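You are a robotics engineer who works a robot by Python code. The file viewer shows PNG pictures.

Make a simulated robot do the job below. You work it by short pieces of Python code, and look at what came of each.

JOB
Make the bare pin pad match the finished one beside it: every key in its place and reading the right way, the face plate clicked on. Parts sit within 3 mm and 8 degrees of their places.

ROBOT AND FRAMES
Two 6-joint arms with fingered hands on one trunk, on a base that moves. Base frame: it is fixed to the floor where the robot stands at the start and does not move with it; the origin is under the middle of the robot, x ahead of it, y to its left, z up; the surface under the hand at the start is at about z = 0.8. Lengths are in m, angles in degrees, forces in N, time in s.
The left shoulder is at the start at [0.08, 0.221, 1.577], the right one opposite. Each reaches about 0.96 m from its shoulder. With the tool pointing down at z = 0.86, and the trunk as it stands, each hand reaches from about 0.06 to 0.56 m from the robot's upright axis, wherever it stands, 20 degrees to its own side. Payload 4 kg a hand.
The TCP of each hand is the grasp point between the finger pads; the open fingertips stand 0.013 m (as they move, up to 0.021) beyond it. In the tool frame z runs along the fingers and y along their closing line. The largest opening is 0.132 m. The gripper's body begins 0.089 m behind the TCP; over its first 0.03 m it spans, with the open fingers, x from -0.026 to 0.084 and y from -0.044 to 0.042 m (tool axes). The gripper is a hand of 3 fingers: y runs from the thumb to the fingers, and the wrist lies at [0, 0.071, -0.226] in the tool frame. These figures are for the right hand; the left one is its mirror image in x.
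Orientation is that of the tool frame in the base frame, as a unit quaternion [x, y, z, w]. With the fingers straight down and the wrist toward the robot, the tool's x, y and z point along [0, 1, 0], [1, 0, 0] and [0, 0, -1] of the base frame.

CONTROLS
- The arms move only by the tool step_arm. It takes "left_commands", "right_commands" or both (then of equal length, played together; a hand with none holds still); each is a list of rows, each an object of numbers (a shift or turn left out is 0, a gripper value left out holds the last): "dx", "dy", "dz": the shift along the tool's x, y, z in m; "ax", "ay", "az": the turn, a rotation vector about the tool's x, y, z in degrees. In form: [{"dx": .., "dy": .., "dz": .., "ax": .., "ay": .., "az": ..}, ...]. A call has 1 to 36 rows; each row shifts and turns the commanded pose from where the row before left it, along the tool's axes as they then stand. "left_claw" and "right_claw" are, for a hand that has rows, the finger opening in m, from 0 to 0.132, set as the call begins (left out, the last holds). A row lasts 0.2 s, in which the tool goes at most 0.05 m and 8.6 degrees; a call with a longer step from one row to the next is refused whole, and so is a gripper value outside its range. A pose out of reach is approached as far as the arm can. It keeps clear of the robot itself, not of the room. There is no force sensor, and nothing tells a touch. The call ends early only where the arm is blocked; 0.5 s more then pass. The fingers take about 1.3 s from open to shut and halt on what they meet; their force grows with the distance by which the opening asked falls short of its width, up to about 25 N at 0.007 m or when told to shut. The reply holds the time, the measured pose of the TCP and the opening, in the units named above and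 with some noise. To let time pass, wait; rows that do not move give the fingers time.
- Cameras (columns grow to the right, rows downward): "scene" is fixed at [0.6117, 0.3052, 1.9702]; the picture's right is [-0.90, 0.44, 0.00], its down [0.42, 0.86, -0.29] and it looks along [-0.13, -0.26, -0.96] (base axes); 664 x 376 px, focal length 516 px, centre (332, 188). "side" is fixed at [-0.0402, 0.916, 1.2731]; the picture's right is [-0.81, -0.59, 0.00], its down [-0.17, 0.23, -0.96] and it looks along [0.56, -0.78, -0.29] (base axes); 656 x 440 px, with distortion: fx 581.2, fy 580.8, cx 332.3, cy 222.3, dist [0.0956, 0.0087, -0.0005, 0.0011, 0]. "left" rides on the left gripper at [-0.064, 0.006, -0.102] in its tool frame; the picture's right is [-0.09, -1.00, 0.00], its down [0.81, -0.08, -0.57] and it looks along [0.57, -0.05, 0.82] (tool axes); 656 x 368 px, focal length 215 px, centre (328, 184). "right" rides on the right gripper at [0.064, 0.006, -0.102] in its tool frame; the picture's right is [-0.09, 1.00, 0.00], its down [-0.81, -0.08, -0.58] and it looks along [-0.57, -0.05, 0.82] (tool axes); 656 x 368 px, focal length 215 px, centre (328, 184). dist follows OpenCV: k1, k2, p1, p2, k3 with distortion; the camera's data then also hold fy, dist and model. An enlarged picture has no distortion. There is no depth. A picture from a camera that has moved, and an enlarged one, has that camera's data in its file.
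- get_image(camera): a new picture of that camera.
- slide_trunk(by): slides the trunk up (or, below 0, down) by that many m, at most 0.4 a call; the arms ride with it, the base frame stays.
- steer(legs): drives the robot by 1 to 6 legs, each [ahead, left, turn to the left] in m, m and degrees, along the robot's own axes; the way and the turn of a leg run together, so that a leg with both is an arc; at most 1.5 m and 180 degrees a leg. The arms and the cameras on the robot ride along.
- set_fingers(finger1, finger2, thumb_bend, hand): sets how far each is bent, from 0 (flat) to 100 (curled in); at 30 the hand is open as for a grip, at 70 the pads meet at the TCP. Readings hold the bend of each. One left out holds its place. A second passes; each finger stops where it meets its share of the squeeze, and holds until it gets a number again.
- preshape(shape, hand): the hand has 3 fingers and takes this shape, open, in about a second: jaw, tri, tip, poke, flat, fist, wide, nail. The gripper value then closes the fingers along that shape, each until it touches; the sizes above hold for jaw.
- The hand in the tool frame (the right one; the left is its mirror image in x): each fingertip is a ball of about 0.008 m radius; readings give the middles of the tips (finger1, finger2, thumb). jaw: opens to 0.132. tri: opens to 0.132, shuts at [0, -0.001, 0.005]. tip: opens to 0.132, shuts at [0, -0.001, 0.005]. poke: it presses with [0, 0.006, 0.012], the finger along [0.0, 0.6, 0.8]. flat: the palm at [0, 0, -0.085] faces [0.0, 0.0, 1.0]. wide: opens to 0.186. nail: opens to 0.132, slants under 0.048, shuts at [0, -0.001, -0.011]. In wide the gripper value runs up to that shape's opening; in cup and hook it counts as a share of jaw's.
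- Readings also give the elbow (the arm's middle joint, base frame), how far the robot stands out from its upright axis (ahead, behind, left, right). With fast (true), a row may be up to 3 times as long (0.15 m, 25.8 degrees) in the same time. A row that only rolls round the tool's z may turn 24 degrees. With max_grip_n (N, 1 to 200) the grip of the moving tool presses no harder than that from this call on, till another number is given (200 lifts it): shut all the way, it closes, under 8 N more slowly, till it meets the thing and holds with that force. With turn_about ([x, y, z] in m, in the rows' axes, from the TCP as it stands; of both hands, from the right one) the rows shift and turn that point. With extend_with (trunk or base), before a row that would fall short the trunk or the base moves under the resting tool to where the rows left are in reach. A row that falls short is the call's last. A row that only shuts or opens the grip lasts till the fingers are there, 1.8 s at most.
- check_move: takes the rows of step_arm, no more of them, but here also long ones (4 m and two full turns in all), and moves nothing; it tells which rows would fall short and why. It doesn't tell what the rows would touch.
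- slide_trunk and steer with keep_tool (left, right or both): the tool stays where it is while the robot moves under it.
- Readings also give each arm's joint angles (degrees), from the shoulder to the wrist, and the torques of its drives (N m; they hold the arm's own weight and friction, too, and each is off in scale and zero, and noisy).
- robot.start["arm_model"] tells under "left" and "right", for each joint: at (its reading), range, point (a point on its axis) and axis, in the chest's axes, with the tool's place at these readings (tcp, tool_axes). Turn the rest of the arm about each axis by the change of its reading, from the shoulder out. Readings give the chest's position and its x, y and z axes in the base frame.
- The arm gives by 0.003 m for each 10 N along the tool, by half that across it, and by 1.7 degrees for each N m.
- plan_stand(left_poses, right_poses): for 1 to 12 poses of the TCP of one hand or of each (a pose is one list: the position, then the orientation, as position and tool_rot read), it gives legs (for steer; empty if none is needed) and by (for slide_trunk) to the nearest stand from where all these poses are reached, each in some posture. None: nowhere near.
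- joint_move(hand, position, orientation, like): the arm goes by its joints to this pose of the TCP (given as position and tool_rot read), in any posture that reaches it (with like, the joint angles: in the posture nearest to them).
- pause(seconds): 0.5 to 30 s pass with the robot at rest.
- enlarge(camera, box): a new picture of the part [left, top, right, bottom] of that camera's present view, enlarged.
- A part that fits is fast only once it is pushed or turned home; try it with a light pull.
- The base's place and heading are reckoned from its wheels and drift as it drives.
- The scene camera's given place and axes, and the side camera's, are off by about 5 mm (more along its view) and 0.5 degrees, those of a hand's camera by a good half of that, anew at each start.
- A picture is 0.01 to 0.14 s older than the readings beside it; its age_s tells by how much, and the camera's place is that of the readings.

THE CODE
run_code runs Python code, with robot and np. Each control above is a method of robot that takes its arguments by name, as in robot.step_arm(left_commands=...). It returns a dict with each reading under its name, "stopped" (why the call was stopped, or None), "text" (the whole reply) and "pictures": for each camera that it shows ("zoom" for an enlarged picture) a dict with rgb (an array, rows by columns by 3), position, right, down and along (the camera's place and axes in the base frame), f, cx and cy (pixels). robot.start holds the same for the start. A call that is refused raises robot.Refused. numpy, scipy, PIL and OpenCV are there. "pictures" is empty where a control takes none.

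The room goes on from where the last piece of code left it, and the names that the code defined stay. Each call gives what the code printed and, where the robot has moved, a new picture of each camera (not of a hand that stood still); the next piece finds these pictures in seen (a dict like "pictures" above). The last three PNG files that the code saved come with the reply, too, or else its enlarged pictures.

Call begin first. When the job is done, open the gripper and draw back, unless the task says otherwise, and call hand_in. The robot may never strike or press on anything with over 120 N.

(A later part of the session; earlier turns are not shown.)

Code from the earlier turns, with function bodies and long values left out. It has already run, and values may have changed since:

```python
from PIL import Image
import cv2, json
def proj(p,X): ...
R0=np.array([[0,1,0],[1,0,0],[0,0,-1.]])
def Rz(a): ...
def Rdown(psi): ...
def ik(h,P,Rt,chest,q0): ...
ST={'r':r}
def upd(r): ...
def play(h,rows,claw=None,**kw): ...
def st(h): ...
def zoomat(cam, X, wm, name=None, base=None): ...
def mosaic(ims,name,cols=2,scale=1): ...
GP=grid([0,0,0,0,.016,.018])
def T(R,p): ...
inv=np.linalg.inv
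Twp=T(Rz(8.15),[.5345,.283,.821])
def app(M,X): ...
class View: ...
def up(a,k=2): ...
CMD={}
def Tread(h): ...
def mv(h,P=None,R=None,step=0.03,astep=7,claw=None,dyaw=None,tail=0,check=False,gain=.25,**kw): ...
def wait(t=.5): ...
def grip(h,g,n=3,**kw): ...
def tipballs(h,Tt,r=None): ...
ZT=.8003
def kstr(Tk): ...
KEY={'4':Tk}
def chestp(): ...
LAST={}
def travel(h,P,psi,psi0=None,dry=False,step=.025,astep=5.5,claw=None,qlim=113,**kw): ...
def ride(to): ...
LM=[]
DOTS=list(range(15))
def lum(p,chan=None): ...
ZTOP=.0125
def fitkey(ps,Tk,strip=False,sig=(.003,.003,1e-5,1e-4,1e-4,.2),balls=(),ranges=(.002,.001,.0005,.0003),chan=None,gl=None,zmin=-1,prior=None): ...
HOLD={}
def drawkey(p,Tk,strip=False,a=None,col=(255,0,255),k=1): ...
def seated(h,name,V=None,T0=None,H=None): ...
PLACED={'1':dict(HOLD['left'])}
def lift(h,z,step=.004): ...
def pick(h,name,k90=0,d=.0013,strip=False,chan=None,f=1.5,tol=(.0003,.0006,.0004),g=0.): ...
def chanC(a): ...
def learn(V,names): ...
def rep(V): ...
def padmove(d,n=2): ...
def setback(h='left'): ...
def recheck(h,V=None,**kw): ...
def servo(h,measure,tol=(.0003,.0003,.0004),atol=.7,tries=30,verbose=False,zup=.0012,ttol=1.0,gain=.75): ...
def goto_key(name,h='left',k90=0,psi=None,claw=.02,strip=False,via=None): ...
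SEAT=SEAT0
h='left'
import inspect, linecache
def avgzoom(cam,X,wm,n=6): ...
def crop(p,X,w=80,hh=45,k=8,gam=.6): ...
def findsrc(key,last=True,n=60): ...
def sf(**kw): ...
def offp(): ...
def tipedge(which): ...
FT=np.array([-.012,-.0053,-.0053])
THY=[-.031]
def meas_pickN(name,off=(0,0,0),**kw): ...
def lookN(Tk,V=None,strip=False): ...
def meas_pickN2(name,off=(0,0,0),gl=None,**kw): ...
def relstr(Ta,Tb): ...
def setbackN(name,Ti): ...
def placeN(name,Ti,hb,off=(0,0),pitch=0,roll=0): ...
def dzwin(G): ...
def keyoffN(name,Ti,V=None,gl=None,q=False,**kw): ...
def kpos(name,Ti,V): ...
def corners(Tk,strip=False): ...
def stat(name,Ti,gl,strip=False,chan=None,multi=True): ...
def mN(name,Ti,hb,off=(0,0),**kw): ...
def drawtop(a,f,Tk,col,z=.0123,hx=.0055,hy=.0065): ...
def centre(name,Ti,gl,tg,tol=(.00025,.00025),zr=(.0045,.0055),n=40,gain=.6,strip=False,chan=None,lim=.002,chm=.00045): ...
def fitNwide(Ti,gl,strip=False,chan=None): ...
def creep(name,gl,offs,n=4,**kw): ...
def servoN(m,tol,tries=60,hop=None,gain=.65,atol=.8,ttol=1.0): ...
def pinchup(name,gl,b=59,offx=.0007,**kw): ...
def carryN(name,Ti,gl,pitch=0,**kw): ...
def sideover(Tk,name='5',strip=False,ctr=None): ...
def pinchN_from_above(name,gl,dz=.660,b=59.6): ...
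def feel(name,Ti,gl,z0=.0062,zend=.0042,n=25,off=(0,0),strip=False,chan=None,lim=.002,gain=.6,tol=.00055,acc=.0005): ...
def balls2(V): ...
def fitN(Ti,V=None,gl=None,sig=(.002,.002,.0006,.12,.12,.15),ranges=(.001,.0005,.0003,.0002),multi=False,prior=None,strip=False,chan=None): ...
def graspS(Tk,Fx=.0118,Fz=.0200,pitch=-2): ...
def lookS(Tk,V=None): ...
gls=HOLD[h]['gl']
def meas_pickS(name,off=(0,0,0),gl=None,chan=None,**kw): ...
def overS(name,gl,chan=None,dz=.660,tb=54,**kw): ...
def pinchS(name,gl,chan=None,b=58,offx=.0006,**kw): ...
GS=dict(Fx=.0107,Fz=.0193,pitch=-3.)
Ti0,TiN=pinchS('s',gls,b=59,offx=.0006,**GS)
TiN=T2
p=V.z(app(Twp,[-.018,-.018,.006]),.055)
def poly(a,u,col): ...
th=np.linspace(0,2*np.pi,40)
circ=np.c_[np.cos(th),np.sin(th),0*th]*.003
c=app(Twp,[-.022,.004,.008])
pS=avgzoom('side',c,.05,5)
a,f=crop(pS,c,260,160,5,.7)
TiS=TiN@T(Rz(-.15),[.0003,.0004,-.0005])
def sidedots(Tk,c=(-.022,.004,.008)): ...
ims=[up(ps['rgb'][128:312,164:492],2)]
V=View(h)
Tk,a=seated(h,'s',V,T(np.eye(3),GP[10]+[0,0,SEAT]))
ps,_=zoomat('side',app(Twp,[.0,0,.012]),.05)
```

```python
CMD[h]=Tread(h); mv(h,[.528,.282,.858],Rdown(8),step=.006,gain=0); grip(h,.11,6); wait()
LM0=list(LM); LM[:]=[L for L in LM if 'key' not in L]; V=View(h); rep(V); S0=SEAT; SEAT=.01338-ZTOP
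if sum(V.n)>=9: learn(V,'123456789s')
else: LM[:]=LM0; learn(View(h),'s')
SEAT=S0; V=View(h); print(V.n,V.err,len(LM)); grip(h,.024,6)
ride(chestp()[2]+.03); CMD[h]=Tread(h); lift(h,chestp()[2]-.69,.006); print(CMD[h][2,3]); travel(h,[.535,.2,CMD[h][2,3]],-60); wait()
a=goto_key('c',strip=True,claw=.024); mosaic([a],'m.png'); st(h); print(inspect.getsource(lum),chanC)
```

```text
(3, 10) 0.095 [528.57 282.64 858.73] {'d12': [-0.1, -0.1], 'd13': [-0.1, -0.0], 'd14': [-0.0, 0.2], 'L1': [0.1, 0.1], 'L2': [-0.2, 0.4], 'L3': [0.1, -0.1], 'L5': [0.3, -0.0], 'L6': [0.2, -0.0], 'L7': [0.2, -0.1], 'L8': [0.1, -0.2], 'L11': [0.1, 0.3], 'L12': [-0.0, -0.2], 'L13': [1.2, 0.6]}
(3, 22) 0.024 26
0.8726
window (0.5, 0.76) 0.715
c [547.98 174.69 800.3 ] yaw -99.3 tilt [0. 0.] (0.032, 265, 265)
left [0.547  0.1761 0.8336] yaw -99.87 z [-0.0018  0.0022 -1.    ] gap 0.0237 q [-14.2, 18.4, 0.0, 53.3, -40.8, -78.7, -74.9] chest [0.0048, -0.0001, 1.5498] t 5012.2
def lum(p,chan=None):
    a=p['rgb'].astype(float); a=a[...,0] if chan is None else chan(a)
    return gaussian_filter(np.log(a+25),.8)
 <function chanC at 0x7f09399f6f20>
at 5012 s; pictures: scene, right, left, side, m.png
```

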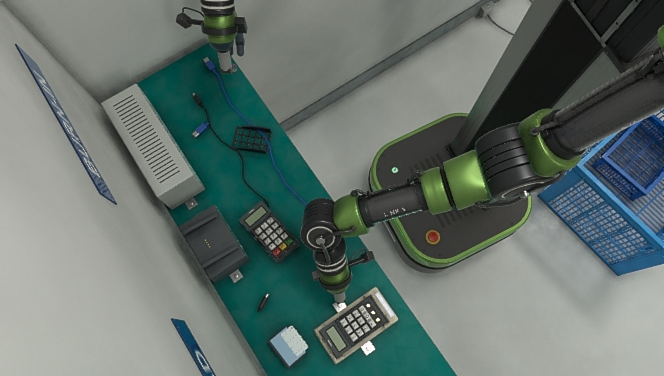

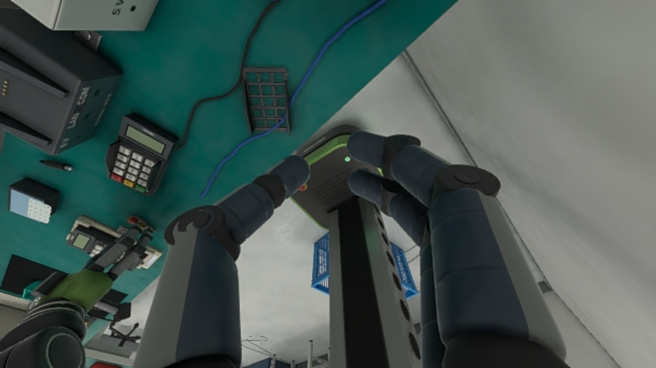

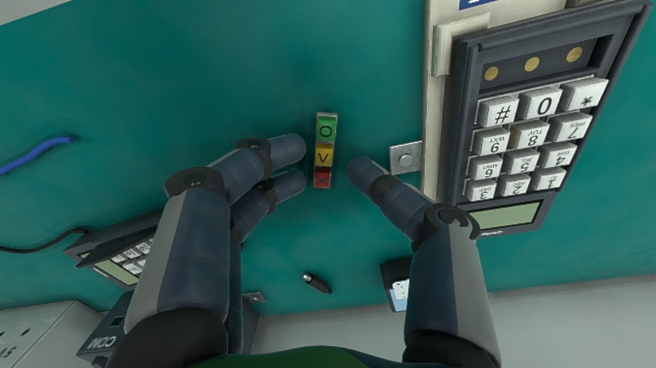

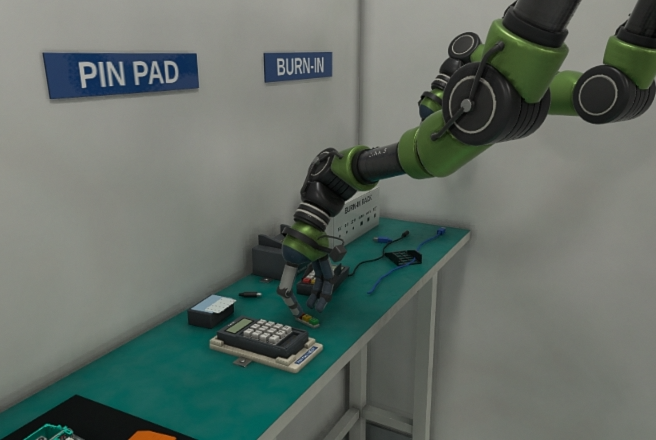

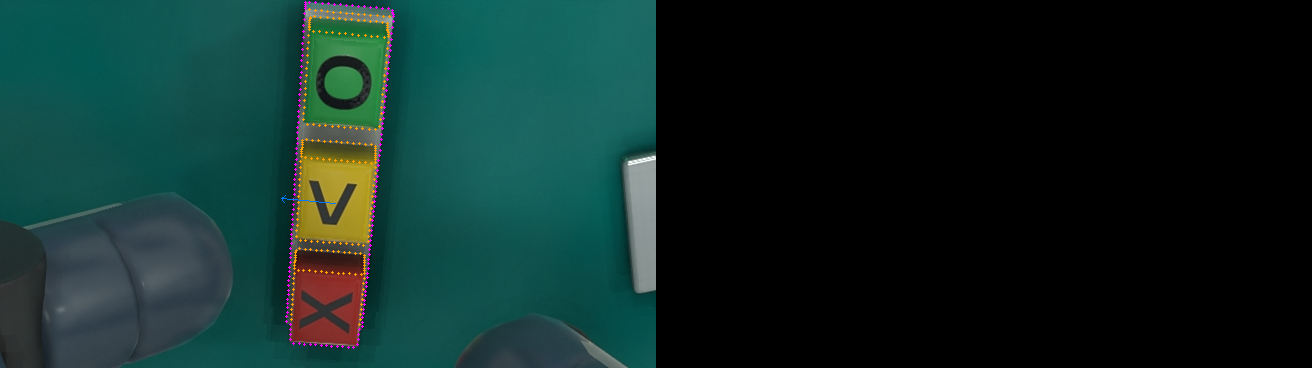

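```python
a=pick(h,'c',d=.0015,f=2.5,strip=True,chan=chanC); ims=[a]; glc=HOLD[h]['gl']
ride(1.562); lift(h,.876,.008); travel(h,[.53,.22,.876],-50,step=.015,astep=4); travel(h,[.508,.385,.878],8,step=.015,astep=4); wait()
Ti,a=recheck(h); HOLD[h]['Ti']=Ti; ims.append(a)
ride(chestp()[2]+ZT+Ti[2,3]+.004-CMD[h][2,3]); wait(); CMD[h]=Tread(h); setback(h)
ride(chestp()[2]+.025); wait(); CMD[h]=Tread(h); V=View(h,False); p=V.z(app(KEY['c'],[0,-.002,.007]),.11); best=None
for dy in np.arange(-.002,.0021,.001):
    T2,e=fitkey(p,KEY['c']@T(np.eye(3),[0,dy,0]),True,sig=(.003,.003,.0008,1e-4,1e-4,.2),balls=tipballs(h,V.Tt),gl=glc,chan=chanC,ranges=(.0012,.0006,.0004,.0003)); print(round(dy*1000,1),kstr(T2),e)
    if best is None or e[1]/e[2]>best[0]: best=(e[1]/e[2],T2)
KEY['c']=best[1]; ims.append(drawkey(p,best[1],True)); mosaic(ims,'m.png'); st(h)
for pt in(-6,-8,-10):
    G=graspS(KEY['c'],Fx=.0112,Fz=.019,pitch=pt); G2=graspS(Twp@T(np.eye(3),GP[13]+[0,0,.005]),Fx=.0112,Fz=.019,pitch=pt); print(pt,dzwin(G),dzwin(G2),np.round(app(inv(KEY['c'])@G,[0,-.0272,.004])*1000,1))
```

```text
pre [-0.04 -0.08  3.15] held [ 0.17 -0.2   3.06] yaw 2.7 tilt [-1.   1.5] (0.017, 376, 426) gap 0.0091 y [ 13.1  12.3 -13.3] z [5.1 5.2 3.6]
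in hand: top [ 0.22 -0.18  3.12] yaw 2.8 tilt 2.2 [-1.   1.9] (0.019, 358, 427) gap 0.0091
c [507.02 386.1  800.3 ] yaw 10.4 tilt [-0.  0.] (0.034, 312, 335)
-2.0 [506.87 385.46 799.85] yaw 10.4 tilt [-0. -0.] (0.024, 462, 509)
-1.0 [506.87 385.46 799.84] yaw 10.4 tilt [-0. -0.] (0.024, 462, 509)
0.0 [506.87 385.46 799.84] yaw 10.4 tilt [-0. -0.] (0.024, 462, 509)
1.0 [506.87 385.47 799.84] yaw 10.4 tilt [-0. -0.] (0.024, 462, 509)
2.0 [506.53 387.37 800.12] yaw 10.4 tilt [-0.  0.] (0.021, 243, 509)
left [0.5074 0.3851 0.842 ] yaw 8.19 z [-0.0037 -0.0074 -1.    ] gap 0.0186 q [19.5, 29.2, 0.0, 41.5, -7.6, -110.0, -11.6] chest [0.0045, 0.0009, 1.5261] t 5044.5
-6 (np.float64(0.65), np.float64(0.655)) (np.float64(0.675), np.float64(0.69)) [-11.6   0.   12. ]
-8 (np.float64(0.645), np.float64(0.645)) (np.float64(0.675), np.float64(0.68)) [-11.8   0.   12.8]
-10 None (np.float64(0.67), np.float64(0.67)) [-12.    0.   13.6]
at 5044 s; pictures: scene, right, left, side, m.png
```

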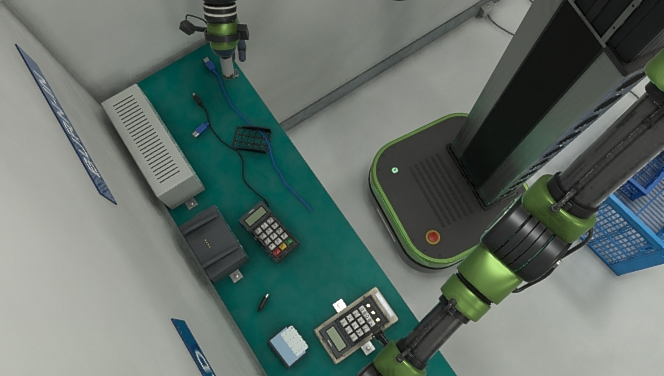

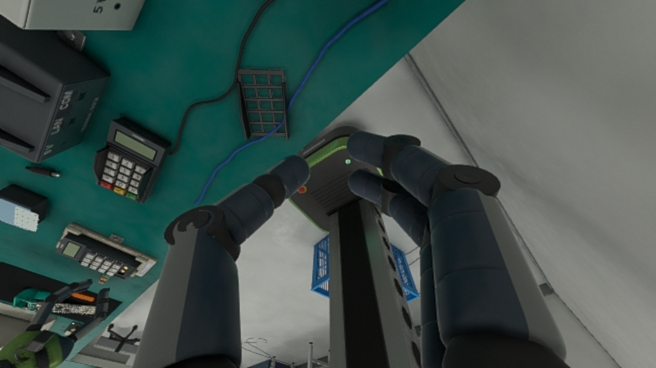

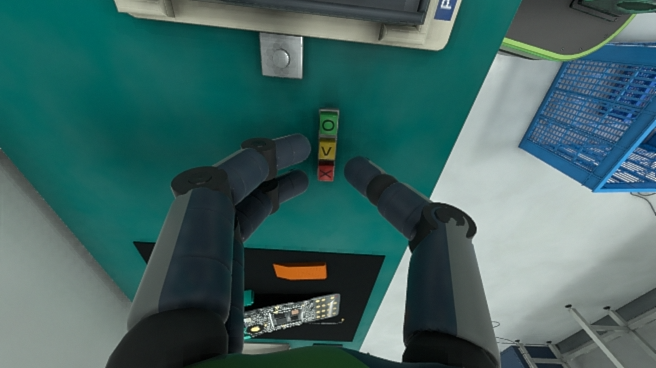

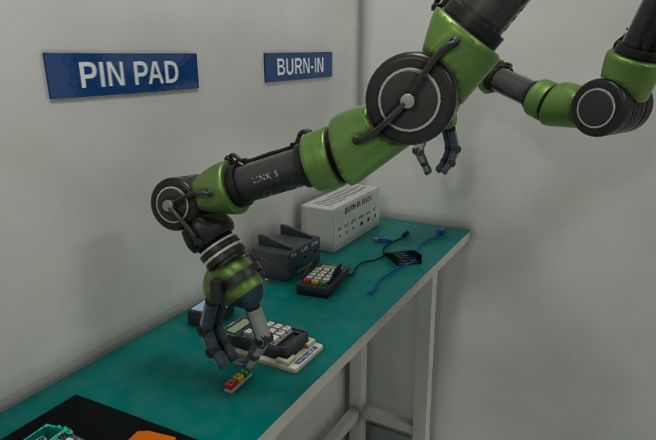

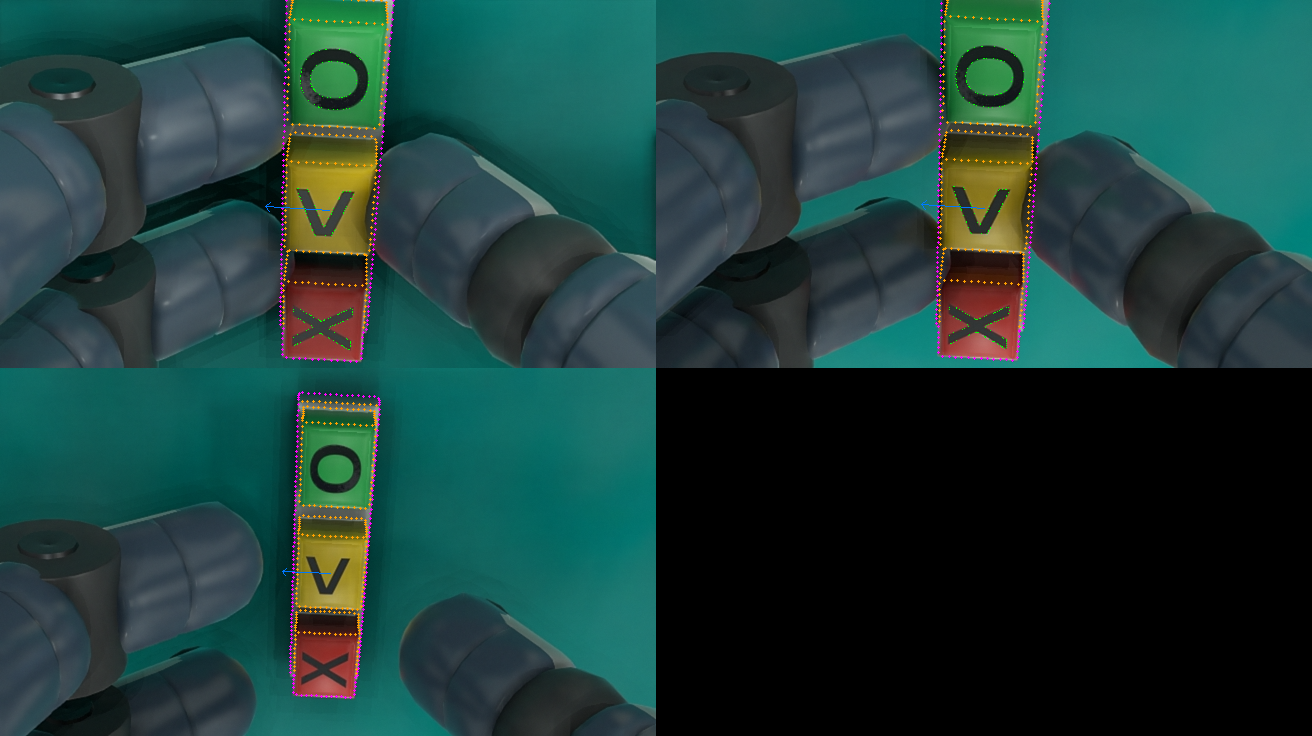

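```python
import inspect
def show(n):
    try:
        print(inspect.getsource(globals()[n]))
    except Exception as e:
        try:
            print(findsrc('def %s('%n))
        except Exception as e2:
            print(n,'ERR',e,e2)
for n in ['overS','pinchS','carryN','feel','graspS','lookS','meas_pickS','servoN','sidedots','sideover']:
    show(n)
print(GS)
```

```text
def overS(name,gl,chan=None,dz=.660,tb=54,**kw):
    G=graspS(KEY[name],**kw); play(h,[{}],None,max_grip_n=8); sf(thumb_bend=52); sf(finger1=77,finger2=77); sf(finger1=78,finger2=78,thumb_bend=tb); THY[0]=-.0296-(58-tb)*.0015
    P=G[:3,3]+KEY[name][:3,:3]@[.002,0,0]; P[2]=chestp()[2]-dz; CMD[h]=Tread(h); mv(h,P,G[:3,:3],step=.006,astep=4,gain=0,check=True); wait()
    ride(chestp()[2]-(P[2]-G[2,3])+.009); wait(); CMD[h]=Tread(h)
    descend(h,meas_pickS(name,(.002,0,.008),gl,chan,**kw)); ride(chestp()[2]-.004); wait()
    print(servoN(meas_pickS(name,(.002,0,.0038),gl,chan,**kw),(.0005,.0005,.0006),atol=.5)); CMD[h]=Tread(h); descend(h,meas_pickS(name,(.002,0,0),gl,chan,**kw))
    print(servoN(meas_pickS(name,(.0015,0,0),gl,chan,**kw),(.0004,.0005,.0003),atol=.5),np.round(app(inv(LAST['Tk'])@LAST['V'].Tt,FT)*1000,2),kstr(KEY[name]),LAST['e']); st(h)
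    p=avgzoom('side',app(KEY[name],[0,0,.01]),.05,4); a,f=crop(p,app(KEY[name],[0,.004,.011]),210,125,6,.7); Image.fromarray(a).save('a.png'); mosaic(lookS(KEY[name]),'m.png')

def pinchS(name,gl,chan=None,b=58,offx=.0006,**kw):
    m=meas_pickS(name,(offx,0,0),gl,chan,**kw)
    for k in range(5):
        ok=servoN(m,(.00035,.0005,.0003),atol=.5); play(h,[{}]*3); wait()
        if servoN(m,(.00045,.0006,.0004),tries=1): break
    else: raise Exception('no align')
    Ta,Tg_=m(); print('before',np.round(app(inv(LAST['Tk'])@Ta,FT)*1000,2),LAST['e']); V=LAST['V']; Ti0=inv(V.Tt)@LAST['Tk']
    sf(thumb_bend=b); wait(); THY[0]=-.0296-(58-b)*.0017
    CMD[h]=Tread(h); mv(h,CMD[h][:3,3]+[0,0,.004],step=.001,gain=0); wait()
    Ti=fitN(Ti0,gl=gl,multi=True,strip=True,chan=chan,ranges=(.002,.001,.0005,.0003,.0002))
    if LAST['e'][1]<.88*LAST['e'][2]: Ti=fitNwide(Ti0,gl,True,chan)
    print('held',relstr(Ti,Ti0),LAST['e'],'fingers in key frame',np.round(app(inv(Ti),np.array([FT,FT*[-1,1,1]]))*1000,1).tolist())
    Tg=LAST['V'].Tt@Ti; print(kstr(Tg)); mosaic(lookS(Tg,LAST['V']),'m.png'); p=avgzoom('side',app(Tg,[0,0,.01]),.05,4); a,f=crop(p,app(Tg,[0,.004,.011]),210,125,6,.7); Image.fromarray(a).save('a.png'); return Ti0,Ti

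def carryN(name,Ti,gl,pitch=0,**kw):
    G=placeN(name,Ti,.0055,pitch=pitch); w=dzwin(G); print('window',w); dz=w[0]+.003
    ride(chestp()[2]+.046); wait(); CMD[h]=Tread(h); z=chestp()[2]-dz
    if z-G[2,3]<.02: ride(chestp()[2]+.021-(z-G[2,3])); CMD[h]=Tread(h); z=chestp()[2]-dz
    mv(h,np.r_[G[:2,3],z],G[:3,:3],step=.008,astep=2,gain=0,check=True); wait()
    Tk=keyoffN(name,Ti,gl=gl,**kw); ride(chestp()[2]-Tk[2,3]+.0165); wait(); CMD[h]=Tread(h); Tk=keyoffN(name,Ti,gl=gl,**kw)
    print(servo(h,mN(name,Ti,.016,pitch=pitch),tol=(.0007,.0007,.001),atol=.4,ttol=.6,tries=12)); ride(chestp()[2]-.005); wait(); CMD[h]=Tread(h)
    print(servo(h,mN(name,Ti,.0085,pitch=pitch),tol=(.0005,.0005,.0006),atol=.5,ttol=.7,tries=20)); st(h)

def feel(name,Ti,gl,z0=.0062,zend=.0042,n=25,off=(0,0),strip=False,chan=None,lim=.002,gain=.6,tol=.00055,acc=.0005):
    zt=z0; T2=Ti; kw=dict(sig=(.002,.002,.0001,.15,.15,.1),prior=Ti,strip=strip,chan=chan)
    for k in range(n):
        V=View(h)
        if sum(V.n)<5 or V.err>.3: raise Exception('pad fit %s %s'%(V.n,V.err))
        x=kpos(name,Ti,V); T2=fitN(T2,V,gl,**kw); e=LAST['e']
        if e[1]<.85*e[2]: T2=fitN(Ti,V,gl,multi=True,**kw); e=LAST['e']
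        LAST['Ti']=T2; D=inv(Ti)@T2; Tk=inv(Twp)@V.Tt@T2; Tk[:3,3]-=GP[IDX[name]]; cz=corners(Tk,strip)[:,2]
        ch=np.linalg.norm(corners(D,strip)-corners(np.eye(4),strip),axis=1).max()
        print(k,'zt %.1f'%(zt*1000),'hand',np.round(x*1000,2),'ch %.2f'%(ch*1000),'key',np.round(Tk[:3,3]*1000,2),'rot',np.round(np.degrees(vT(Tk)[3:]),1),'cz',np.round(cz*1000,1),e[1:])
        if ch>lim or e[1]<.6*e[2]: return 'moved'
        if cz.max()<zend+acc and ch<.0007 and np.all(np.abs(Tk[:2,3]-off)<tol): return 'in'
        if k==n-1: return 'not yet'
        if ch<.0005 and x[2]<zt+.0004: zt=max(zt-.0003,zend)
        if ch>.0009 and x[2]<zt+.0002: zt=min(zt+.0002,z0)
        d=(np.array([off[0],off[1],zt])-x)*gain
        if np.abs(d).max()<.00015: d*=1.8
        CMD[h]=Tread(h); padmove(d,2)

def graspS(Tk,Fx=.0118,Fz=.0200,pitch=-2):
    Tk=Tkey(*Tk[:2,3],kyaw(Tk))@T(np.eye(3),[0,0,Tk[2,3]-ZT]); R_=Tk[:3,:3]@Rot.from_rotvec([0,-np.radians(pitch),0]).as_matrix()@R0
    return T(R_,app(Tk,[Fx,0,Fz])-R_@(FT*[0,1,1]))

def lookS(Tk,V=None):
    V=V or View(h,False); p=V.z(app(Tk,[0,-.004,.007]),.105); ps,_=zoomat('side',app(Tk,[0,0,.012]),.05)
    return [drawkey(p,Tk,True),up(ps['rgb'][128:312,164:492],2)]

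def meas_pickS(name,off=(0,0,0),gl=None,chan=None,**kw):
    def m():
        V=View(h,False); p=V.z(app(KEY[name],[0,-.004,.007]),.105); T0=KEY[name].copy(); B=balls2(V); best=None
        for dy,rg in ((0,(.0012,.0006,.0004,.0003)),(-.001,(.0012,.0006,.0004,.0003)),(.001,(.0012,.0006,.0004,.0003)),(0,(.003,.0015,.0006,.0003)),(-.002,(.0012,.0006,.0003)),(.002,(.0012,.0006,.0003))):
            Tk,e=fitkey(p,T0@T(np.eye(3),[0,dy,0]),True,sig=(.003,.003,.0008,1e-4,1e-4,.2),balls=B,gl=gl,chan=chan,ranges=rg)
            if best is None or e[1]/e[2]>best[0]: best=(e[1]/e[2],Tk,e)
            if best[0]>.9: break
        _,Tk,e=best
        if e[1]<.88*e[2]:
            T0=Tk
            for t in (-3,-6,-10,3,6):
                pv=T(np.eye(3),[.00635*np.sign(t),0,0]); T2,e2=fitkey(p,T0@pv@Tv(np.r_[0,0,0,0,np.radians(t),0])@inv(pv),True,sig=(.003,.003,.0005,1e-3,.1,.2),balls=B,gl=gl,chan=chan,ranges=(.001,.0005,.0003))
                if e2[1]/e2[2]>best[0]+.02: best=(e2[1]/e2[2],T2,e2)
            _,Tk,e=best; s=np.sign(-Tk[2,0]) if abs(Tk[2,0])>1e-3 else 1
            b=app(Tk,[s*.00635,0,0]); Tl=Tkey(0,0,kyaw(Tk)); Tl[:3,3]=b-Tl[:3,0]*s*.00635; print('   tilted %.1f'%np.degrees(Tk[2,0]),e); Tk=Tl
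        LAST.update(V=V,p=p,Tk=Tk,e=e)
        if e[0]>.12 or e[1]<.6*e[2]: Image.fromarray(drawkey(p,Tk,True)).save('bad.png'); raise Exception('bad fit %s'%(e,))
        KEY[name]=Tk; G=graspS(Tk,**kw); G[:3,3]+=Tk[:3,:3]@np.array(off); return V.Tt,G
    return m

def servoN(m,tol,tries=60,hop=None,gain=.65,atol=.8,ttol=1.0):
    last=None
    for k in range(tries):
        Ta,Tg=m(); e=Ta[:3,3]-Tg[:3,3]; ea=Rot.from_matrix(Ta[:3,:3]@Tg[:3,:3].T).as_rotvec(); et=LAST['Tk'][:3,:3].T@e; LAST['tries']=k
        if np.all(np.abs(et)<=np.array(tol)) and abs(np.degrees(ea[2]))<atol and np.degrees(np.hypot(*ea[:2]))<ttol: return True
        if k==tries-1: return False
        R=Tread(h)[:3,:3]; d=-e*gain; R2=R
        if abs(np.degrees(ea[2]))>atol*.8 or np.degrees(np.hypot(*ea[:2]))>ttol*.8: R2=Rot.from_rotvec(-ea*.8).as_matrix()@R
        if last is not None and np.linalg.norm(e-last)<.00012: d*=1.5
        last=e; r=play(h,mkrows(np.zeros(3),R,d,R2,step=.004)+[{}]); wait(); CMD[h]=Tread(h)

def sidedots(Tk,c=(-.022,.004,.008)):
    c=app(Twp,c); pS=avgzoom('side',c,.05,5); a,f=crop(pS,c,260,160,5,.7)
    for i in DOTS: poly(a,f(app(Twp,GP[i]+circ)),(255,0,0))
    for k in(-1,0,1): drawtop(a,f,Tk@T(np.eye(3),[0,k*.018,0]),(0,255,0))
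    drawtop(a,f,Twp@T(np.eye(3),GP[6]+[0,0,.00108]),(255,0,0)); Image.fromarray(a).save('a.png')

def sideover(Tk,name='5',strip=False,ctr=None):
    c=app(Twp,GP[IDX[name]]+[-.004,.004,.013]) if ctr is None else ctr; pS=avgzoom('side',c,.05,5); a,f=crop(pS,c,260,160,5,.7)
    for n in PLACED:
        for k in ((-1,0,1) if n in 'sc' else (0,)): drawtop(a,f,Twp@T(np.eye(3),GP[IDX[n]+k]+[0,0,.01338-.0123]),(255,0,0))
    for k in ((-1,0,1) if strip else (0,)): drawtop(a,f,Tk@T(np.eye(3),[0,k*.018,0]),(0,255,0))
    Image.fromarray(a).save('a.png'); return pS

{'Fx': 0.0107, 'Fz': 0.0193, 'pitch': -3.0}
at 5044 s; pictures: none, as the robot has not moved
```

```python
for n in ['placeN','mN','kpos','keyoffN','fitN','dzwin','window','ride','mv','servo','descend','sf','corners','travel','padmove','balls2','seated','learn2','guard']:
    show(n)
print(FT,R0,THY, KEY['c'], st(h))
V=View(h,False); mosaic(lookS(KEY['c'],V),'m.png')
```

```text
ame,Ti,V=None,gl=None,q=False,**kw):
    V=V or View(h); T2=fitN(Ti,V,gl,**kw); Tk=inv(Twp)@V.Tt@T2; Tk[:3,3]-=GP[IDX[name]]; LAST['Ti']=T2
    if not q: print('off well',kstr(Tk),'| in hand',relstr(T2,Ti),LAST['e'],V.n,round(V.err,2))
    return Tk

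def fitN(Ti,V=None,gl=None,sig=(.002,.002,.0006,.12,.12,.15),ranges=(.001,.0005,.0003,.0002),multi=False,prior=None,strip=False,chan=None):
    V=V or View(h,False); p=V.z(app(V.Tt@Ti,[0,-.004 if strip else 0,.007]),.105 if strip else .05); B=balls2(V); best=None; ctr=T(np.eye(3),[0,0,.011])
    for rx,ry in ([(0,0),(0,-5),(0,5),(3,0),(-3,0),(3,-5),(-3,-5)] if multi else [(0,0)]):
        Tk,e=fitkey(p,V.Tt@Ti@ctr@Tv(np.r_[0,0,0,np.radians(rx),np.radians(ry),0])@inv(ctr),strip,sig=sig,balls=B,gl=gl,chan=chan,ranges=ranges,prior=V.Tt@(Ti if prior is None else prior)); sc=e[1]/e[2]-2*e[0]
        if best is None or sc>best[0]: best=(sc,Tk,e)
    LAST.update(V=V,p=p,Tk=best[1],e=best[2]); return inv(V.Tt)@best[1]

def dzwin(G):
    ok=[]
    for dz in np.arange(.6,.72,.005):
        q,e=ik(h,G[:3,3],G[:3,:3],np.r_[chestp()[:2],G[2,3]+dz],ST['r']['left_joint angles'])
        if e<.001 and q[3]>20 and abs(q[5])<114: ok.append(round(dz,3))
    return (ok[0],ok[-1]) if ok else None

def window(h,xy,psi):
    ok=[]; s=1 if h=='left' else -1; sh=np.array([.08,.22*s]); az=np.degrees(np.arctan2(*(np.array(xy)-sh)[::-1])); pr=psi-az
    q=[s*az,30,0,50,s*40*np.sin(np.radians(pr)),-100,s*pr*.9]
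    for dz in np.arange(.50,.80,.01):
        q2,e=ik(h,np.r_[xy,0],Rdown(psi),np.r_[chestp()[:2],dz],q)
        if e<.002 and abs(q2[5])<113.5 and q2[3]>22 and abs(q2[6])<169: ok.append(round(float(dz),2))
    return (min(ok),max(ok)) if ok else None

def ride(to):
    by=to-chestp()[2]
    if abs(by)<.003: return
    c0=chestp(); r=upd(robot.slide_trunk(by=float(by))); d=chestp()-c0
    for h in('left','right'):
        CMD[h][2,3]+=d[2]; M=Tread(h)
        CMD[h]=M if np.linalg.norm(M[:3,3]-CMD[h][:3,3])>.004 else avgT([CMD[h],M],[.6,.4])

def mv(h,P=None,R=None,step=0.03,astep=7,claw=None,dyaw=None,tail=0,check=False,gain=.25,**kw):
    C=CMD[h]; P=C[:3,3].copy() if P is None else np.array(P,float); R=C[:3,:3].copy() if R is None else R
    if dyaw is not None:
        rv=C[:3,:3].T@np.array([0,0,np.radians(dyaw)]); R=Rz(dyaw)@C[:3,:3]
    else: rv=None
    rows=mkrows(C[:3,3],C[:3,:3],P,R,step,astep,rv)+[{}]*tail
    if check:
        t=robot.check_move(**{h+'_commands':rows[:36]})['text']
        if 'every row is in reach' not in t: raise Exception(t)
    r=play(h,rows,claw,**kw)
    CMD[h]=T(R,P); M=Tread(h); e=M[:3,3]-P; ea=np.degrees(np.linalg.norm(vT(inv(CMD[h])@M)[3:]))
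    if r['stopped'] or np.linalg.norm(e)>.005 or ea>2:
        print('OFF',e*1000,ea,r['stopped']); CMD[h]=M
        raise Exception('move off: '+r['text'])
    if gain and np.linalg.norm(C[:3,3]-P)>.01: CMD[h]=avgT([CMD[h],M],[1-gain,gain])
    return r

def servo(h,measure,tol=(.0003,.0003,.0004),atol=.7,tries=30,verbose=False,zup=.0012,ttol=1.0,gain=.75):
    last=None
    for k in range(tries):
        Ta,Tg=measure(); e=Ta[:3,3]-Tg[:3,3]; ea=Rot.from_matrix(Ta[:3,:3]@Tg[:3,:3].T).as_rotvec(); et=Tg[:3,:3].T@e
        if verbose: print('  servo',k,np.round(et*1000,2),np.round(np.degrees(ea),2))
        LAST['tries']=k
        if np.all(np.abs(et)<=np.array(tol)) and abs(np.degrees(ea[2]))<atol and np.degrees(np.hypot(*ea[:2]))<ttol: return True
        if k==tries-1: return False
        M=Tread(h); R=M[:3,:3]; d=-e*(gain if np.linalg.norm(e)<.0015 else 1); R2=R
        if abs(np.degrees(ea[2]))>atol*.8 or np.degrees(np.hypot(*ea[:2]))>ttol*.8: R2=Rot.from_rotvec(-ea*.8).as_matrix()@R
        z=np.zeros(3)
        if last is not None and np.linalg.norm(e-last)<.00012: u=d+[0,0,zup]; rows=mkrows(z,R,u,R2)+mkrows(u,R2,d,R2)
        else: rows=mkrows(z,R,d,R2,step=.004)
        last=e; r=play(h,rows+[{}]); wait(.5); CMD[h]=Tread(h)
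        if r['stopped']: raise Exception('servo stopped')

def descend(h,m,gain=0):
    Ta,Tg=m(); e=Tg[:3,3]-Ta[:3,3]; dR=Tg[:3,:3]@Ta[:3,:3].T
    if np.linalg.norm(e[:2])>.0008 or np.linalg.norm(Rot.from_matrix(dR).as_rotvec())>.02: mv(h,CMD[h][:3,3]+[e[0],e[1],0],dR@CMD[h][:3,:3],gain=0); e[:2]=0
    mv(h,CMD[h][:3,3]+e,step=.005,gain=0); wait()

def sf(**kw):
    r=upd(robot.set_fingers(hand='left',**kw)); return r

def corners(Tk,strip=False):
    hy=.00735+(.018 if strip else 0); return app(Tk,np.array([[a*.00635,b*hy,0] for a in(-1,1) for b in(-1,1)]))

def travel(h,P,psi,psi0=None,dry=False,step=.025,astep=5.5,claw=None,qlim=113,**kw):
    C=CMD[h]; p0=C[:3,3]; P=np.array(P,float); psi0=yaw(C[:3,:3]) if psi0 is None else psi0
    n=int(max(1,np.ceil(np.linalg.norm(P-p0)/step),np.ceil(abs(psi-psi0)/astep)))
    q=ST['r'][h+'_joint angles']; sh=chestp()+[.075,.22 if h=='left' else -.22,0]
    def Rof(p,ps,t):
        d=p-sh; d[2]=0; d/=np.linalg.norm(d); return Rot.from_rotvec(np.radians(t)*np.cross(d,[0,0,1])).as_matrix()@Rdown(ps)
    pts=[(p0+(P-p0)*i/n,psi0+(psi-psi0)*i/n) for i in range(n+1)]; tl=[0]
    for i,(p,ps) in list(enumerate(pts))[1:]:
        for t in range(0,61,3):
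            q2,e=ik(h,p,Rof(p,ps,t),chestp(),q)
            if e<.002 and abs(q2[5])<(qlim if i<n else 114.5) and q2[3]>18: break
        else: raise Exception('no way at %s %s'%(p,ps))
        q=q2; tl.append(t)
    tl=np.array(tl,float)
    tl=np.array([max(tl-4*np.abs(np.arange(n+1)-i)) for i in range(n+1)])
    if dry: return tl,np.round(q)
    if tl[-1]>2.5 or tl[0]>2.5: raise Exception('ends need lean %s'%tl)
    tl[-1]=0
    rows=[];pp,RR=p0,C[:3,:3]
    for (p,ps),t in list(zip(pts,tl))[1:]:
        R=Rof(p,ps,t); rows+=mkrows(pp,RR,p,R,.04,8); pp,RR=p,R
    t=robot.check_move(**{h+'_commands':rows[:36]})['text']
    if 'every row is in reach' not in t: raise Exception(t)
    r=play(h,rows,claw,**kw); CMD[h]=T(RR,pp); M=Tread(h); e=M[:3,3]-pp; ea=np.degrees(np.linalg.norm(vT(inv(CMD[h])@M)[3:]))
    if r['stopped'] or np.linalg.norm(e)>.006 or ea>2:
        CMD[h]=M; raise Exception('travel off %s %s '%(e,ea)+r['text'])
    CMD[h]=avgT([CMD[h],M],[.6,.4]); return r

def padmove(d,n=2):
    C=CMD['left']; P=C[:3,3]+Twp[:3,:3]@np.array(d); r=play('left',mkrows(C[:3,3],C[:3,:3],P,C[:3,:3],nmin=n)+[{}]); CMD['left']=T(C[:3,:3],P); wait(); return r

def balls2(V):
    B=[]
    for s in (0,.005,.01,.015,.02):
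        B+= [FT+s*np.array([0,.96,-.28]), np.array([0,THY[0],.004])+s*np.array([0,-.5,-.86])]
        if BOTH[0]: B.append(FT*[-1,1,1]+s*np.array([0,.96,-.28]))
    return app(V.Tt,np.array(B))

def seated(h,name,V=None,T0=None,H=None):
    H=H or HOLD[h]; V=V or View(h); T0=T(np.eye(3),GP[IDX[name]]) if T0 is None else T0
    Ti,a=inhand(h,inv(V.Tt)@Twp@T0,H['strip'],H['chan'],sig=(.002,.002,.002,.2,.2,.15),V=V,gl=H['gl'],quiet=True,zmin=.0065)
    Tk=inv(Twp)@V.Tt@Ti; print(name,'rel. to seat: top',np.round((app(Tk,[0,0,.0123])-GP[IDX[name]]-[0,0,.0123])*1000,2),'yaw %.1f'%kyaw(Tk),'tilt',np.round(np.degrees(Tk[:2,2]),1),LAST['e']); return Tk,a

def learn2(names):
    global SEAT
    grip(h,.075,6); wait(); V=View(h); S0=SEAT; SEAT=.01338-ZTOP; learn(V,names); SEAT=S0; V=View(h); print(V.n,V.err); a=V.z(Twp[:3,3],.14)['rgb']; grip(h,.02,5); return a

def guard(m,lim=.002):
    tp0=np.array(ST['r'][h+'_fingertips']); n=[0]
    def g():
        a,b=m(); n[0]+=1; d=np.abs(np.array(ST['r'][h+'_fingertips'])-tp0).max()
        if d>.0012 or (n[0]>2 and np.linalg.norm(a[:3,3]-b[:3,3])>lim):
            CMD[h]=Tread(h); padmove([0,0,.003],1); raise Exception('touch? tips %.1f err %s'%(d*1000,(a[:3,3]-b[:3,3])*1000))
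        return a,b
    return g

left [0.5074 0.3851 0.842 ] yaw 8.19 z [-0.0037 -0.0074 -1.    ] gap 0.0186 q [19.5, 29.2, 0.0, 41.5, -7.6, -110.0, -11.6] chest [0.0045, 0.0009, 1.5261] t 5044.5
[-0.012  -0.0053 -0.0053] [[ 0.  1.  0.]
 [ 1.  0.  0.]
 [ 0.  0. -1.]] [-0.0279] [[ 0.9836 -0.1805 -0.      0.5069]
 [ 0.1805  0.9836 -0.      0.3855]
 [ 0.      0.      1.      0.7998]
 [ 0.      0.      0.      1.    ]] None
at 5044 s; pictures: m.png
```

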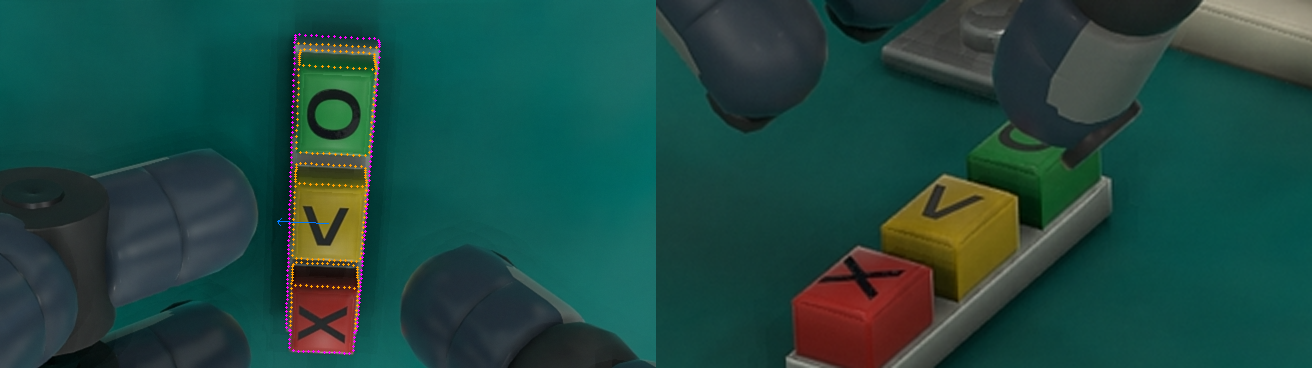

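```python
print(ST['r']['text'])
for n in ['placeN','mN','kpos']: show(n)
def dzwin2(G,shift):
    ok=[]
    for dz in np.arange(.6,.76,.005):
        q,e=ik(h,G[:3,3],G[:3,:3],np.r_[chestp()[:2]+shift,G[2,3]+dz],ST['r']['left_joint angles'])
        if e<.001 and q[3]>20 and abs(q[5])<114: ok.append(round(dz,3))
    return (ok[0],ok[-1]) if ok else None
slot=Twp@T(np.eye(3),GP[13]+[0,0,.005])
for pt in (-6,-8,-10,-12):
    G=graspS(KEY['c'],Fx=.0107,Fz=.0193,pitch=pt); G2=slot@inv(KEY['c'])@G
    print(pt,[(dzwin2(G,np.array(s)),dzwin2(G2,np.array(s))) for s in ((0,0),(.03,0),(.06,0),(.04,.06))])
robot.get_image(camera='side'); p=robot.get_image(camera='scene')['pictures']['scene']; Image.fromarray(up(p['rgb'],2)).save('a.png')
```

```text
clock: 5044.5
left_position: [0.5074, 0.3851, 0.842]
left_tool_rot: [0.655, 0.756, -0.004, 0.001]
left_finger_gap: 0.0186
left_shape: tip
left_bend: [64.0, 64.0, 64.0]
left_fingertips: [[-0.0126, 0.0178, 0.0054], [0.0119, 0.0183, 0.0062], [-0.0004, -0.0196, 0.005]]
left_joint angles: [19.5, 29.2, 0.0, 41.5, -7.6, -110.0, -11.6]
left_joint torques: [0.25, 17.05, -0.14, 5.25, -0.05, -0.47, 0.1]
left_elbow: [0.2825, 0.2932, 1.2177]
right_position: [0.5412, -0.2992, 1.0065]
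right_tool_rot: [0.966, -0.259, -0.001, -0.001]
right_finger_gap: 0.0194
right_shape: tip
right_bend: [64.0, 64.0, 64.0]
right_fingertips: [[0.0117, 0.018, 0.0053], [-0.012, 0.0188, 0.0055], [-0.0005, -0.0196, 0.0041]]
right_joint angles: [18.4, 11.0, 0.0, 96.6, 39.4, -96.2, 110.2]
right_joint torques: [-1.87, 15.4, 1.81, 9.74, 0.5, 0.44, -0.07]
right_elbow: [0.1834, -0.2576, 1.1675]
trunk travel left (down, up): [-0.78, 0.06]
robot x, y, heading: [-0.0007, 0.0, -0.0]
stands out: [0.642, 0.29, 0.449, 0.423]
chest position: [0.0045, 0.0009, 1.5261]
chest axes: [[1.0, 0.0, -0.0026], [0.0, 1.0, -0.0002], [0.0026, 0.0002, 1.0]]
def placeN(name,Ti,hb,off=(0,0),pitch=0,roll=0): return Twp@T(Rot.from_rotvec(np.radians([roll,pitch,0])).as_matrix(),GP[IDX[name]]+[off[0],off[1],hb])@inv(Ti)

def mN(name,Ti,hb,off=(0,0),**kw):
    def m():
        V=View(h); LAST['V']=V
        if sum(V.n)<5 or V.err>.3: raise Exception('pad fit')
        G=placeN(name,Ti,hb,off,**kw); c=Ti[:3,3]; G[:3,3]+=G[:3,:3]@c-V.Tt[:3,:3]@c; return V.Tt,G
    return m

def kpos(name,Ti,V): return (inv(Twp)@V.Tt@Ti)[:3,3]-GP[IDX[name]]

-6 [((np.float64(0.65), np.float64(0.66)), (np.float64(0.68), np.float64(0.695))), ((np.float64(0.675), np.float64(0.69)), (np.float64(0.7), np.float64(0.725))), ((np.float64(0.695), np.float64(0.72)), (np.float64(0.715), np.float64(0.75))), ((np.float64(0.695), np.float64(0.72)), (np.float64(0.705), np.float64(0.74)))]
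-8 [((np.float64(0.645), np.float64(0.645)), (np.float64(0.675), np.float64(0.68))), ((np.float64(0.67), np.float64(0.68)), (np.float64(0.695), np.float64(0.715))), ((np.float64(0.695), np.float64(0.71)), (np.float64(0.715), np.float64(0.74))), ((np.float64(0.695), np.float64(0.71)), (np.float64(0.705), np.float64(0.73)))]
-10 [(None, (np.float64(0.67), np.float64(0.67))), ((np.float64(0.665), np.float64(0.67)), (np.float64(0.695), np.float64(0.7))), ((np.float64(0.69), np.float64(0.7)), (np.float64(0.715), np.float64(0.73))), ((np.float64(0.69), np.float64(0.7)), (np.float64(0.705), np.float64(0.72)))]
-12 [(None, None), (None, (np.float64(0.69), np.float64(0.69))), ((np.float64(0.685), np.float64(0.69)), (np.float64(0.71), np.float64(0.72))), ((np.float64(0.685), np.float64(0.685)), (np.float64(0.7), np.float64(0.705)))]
at 5044 s; pictures: a.png
```

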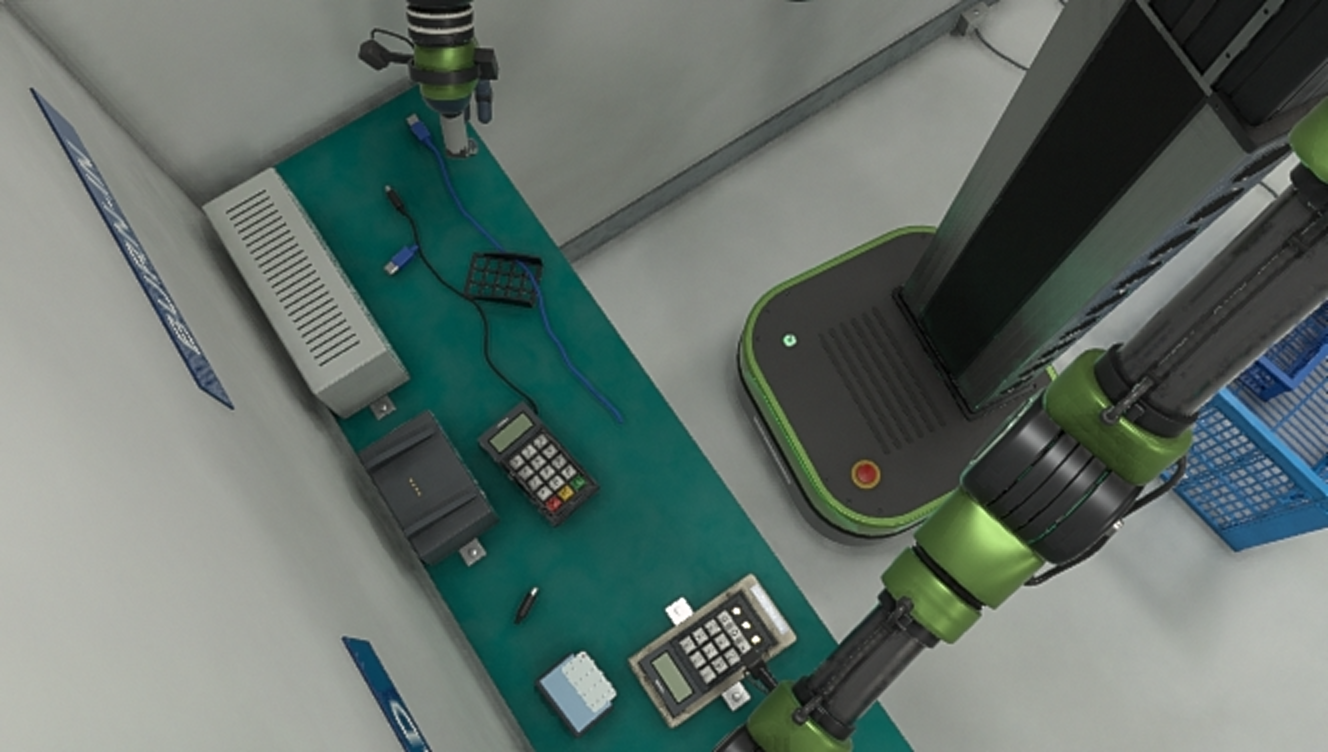

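```python
ride(chestp()[2]+.03); wait()
r=upd(robot.steer(legs=[[.045,0,0]])); wait(); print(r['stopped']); print(ST['r']['robot x, y, heading'],chestp(),ST['r']['chest axes']); CMD['left']=Tread('left'); CMD['right']=Tread('right'); st('left'); st('right')
for pt in (-8,-9,-10,-11):
    G=graspS(KEY['c'],Fx=.0107,Fz=.0193,pitch=pt); G2=slot@inv(KEY['c'])@G
    print(pt,dzwin(G),dzwin(G2),G[2,3],G2[2,3])
show('View'); show('ik')
```

```text
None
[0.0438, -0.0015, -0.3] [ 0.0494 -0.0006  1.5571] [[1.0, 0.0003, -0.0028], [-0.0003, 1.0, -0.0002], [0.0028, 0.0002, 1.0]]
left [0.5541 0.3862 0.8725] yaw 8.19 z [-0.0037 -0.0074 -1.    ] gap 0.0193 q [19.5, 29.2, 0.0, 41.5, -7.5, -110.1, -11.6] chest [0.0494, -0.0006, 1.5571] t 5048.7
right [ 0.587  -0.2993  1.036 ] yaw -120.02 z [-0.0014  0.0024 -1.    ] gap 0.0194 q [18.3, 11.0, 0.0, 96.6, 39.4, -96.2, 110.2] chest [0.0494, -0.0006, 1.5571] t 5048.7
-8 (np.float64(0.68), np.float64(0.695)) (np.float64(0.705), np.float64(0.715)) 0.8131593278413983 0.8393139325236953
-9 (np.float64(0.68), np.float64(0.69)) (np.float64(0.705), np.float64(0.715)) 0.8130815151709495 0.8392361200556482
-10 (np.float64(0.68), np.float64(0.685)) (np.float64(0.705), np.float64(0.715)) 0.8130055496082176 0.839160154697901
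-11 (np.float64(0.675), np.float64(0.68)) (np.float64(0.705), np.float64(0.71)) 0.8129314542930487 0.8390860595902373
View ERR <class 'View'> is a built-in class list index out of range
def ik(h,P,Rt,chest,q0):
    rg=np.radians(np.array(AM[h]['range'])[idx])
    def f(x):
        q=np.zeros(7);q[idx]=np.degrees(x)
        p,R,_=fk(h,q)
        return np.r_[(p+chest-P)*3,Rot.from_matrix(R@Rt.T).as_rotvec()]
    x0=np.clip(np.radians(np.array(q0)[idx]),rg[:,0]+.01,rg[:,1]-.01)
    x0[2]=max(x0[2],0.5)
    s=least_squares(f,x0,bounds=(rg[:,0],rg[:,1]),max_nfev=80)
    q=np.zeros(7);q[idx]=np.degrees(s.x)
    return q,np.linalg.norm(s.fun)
at 5049 s; pictures: scene, right, left, side
```

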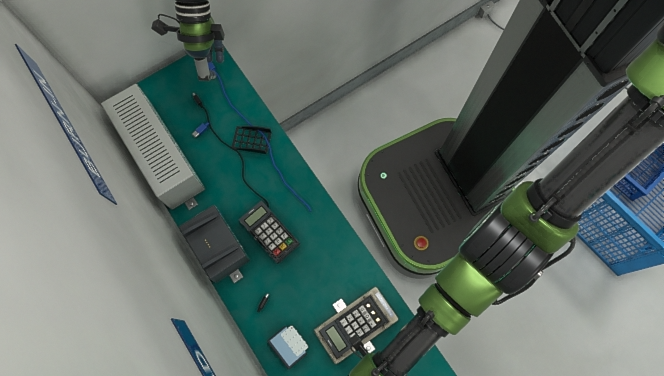

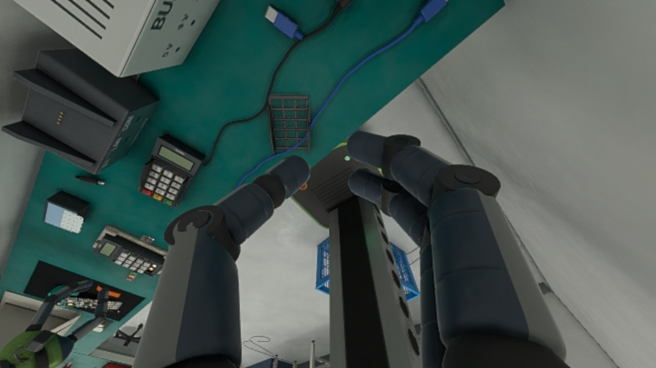

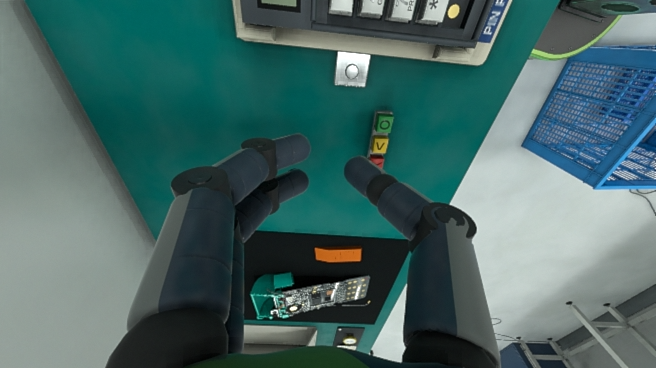

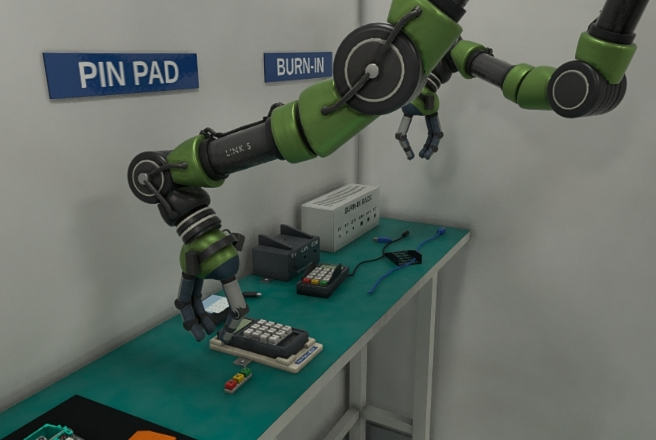

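```python
GC=dict(Fx=.0107,Fz=.0193,pitch=-9.)
G=graspS(KEY['c'],**GC); P=G[:3,3].copy(); P[2]=chestp()[2]-.685; CMD[h]=Tread(h)
mv(h,P,G[:3,:3],step=.008,astep=2,gain=0,check=True); wait(); ride(chestp()[2]-(P[2]-G[2,3])+.025); wait(); CMD[h]=Tread(h); st(h)
print(kstr(KEY['c'])); meas_pickS('c',(0,0,0),glc,chanC,**GC)(); print(kstr(KEY['c']),LAST['e']); mosaic(lookS(KEY['c']),'m.png')
```

```text
left [0.52   0.3883 0.8372] yaw 10.44 z [-0.155  -0.024  -0.9876] gap 0.0193 q [20.5, 32.6, 0.0, 32.9, -8.4, -113.5, -10.0] chest [0.0499, -0.0005, 1.5236] t 5052.6
[506.87 385.46 799.85] yaw 10.4 tilt [-0. -0.]
[506.79 386.14 799.08] yaw 10.5 tilt [-0. -0.] (0.043, 248, 261)
at 5053 s; pictures: scene, right, left, side, m.png
```

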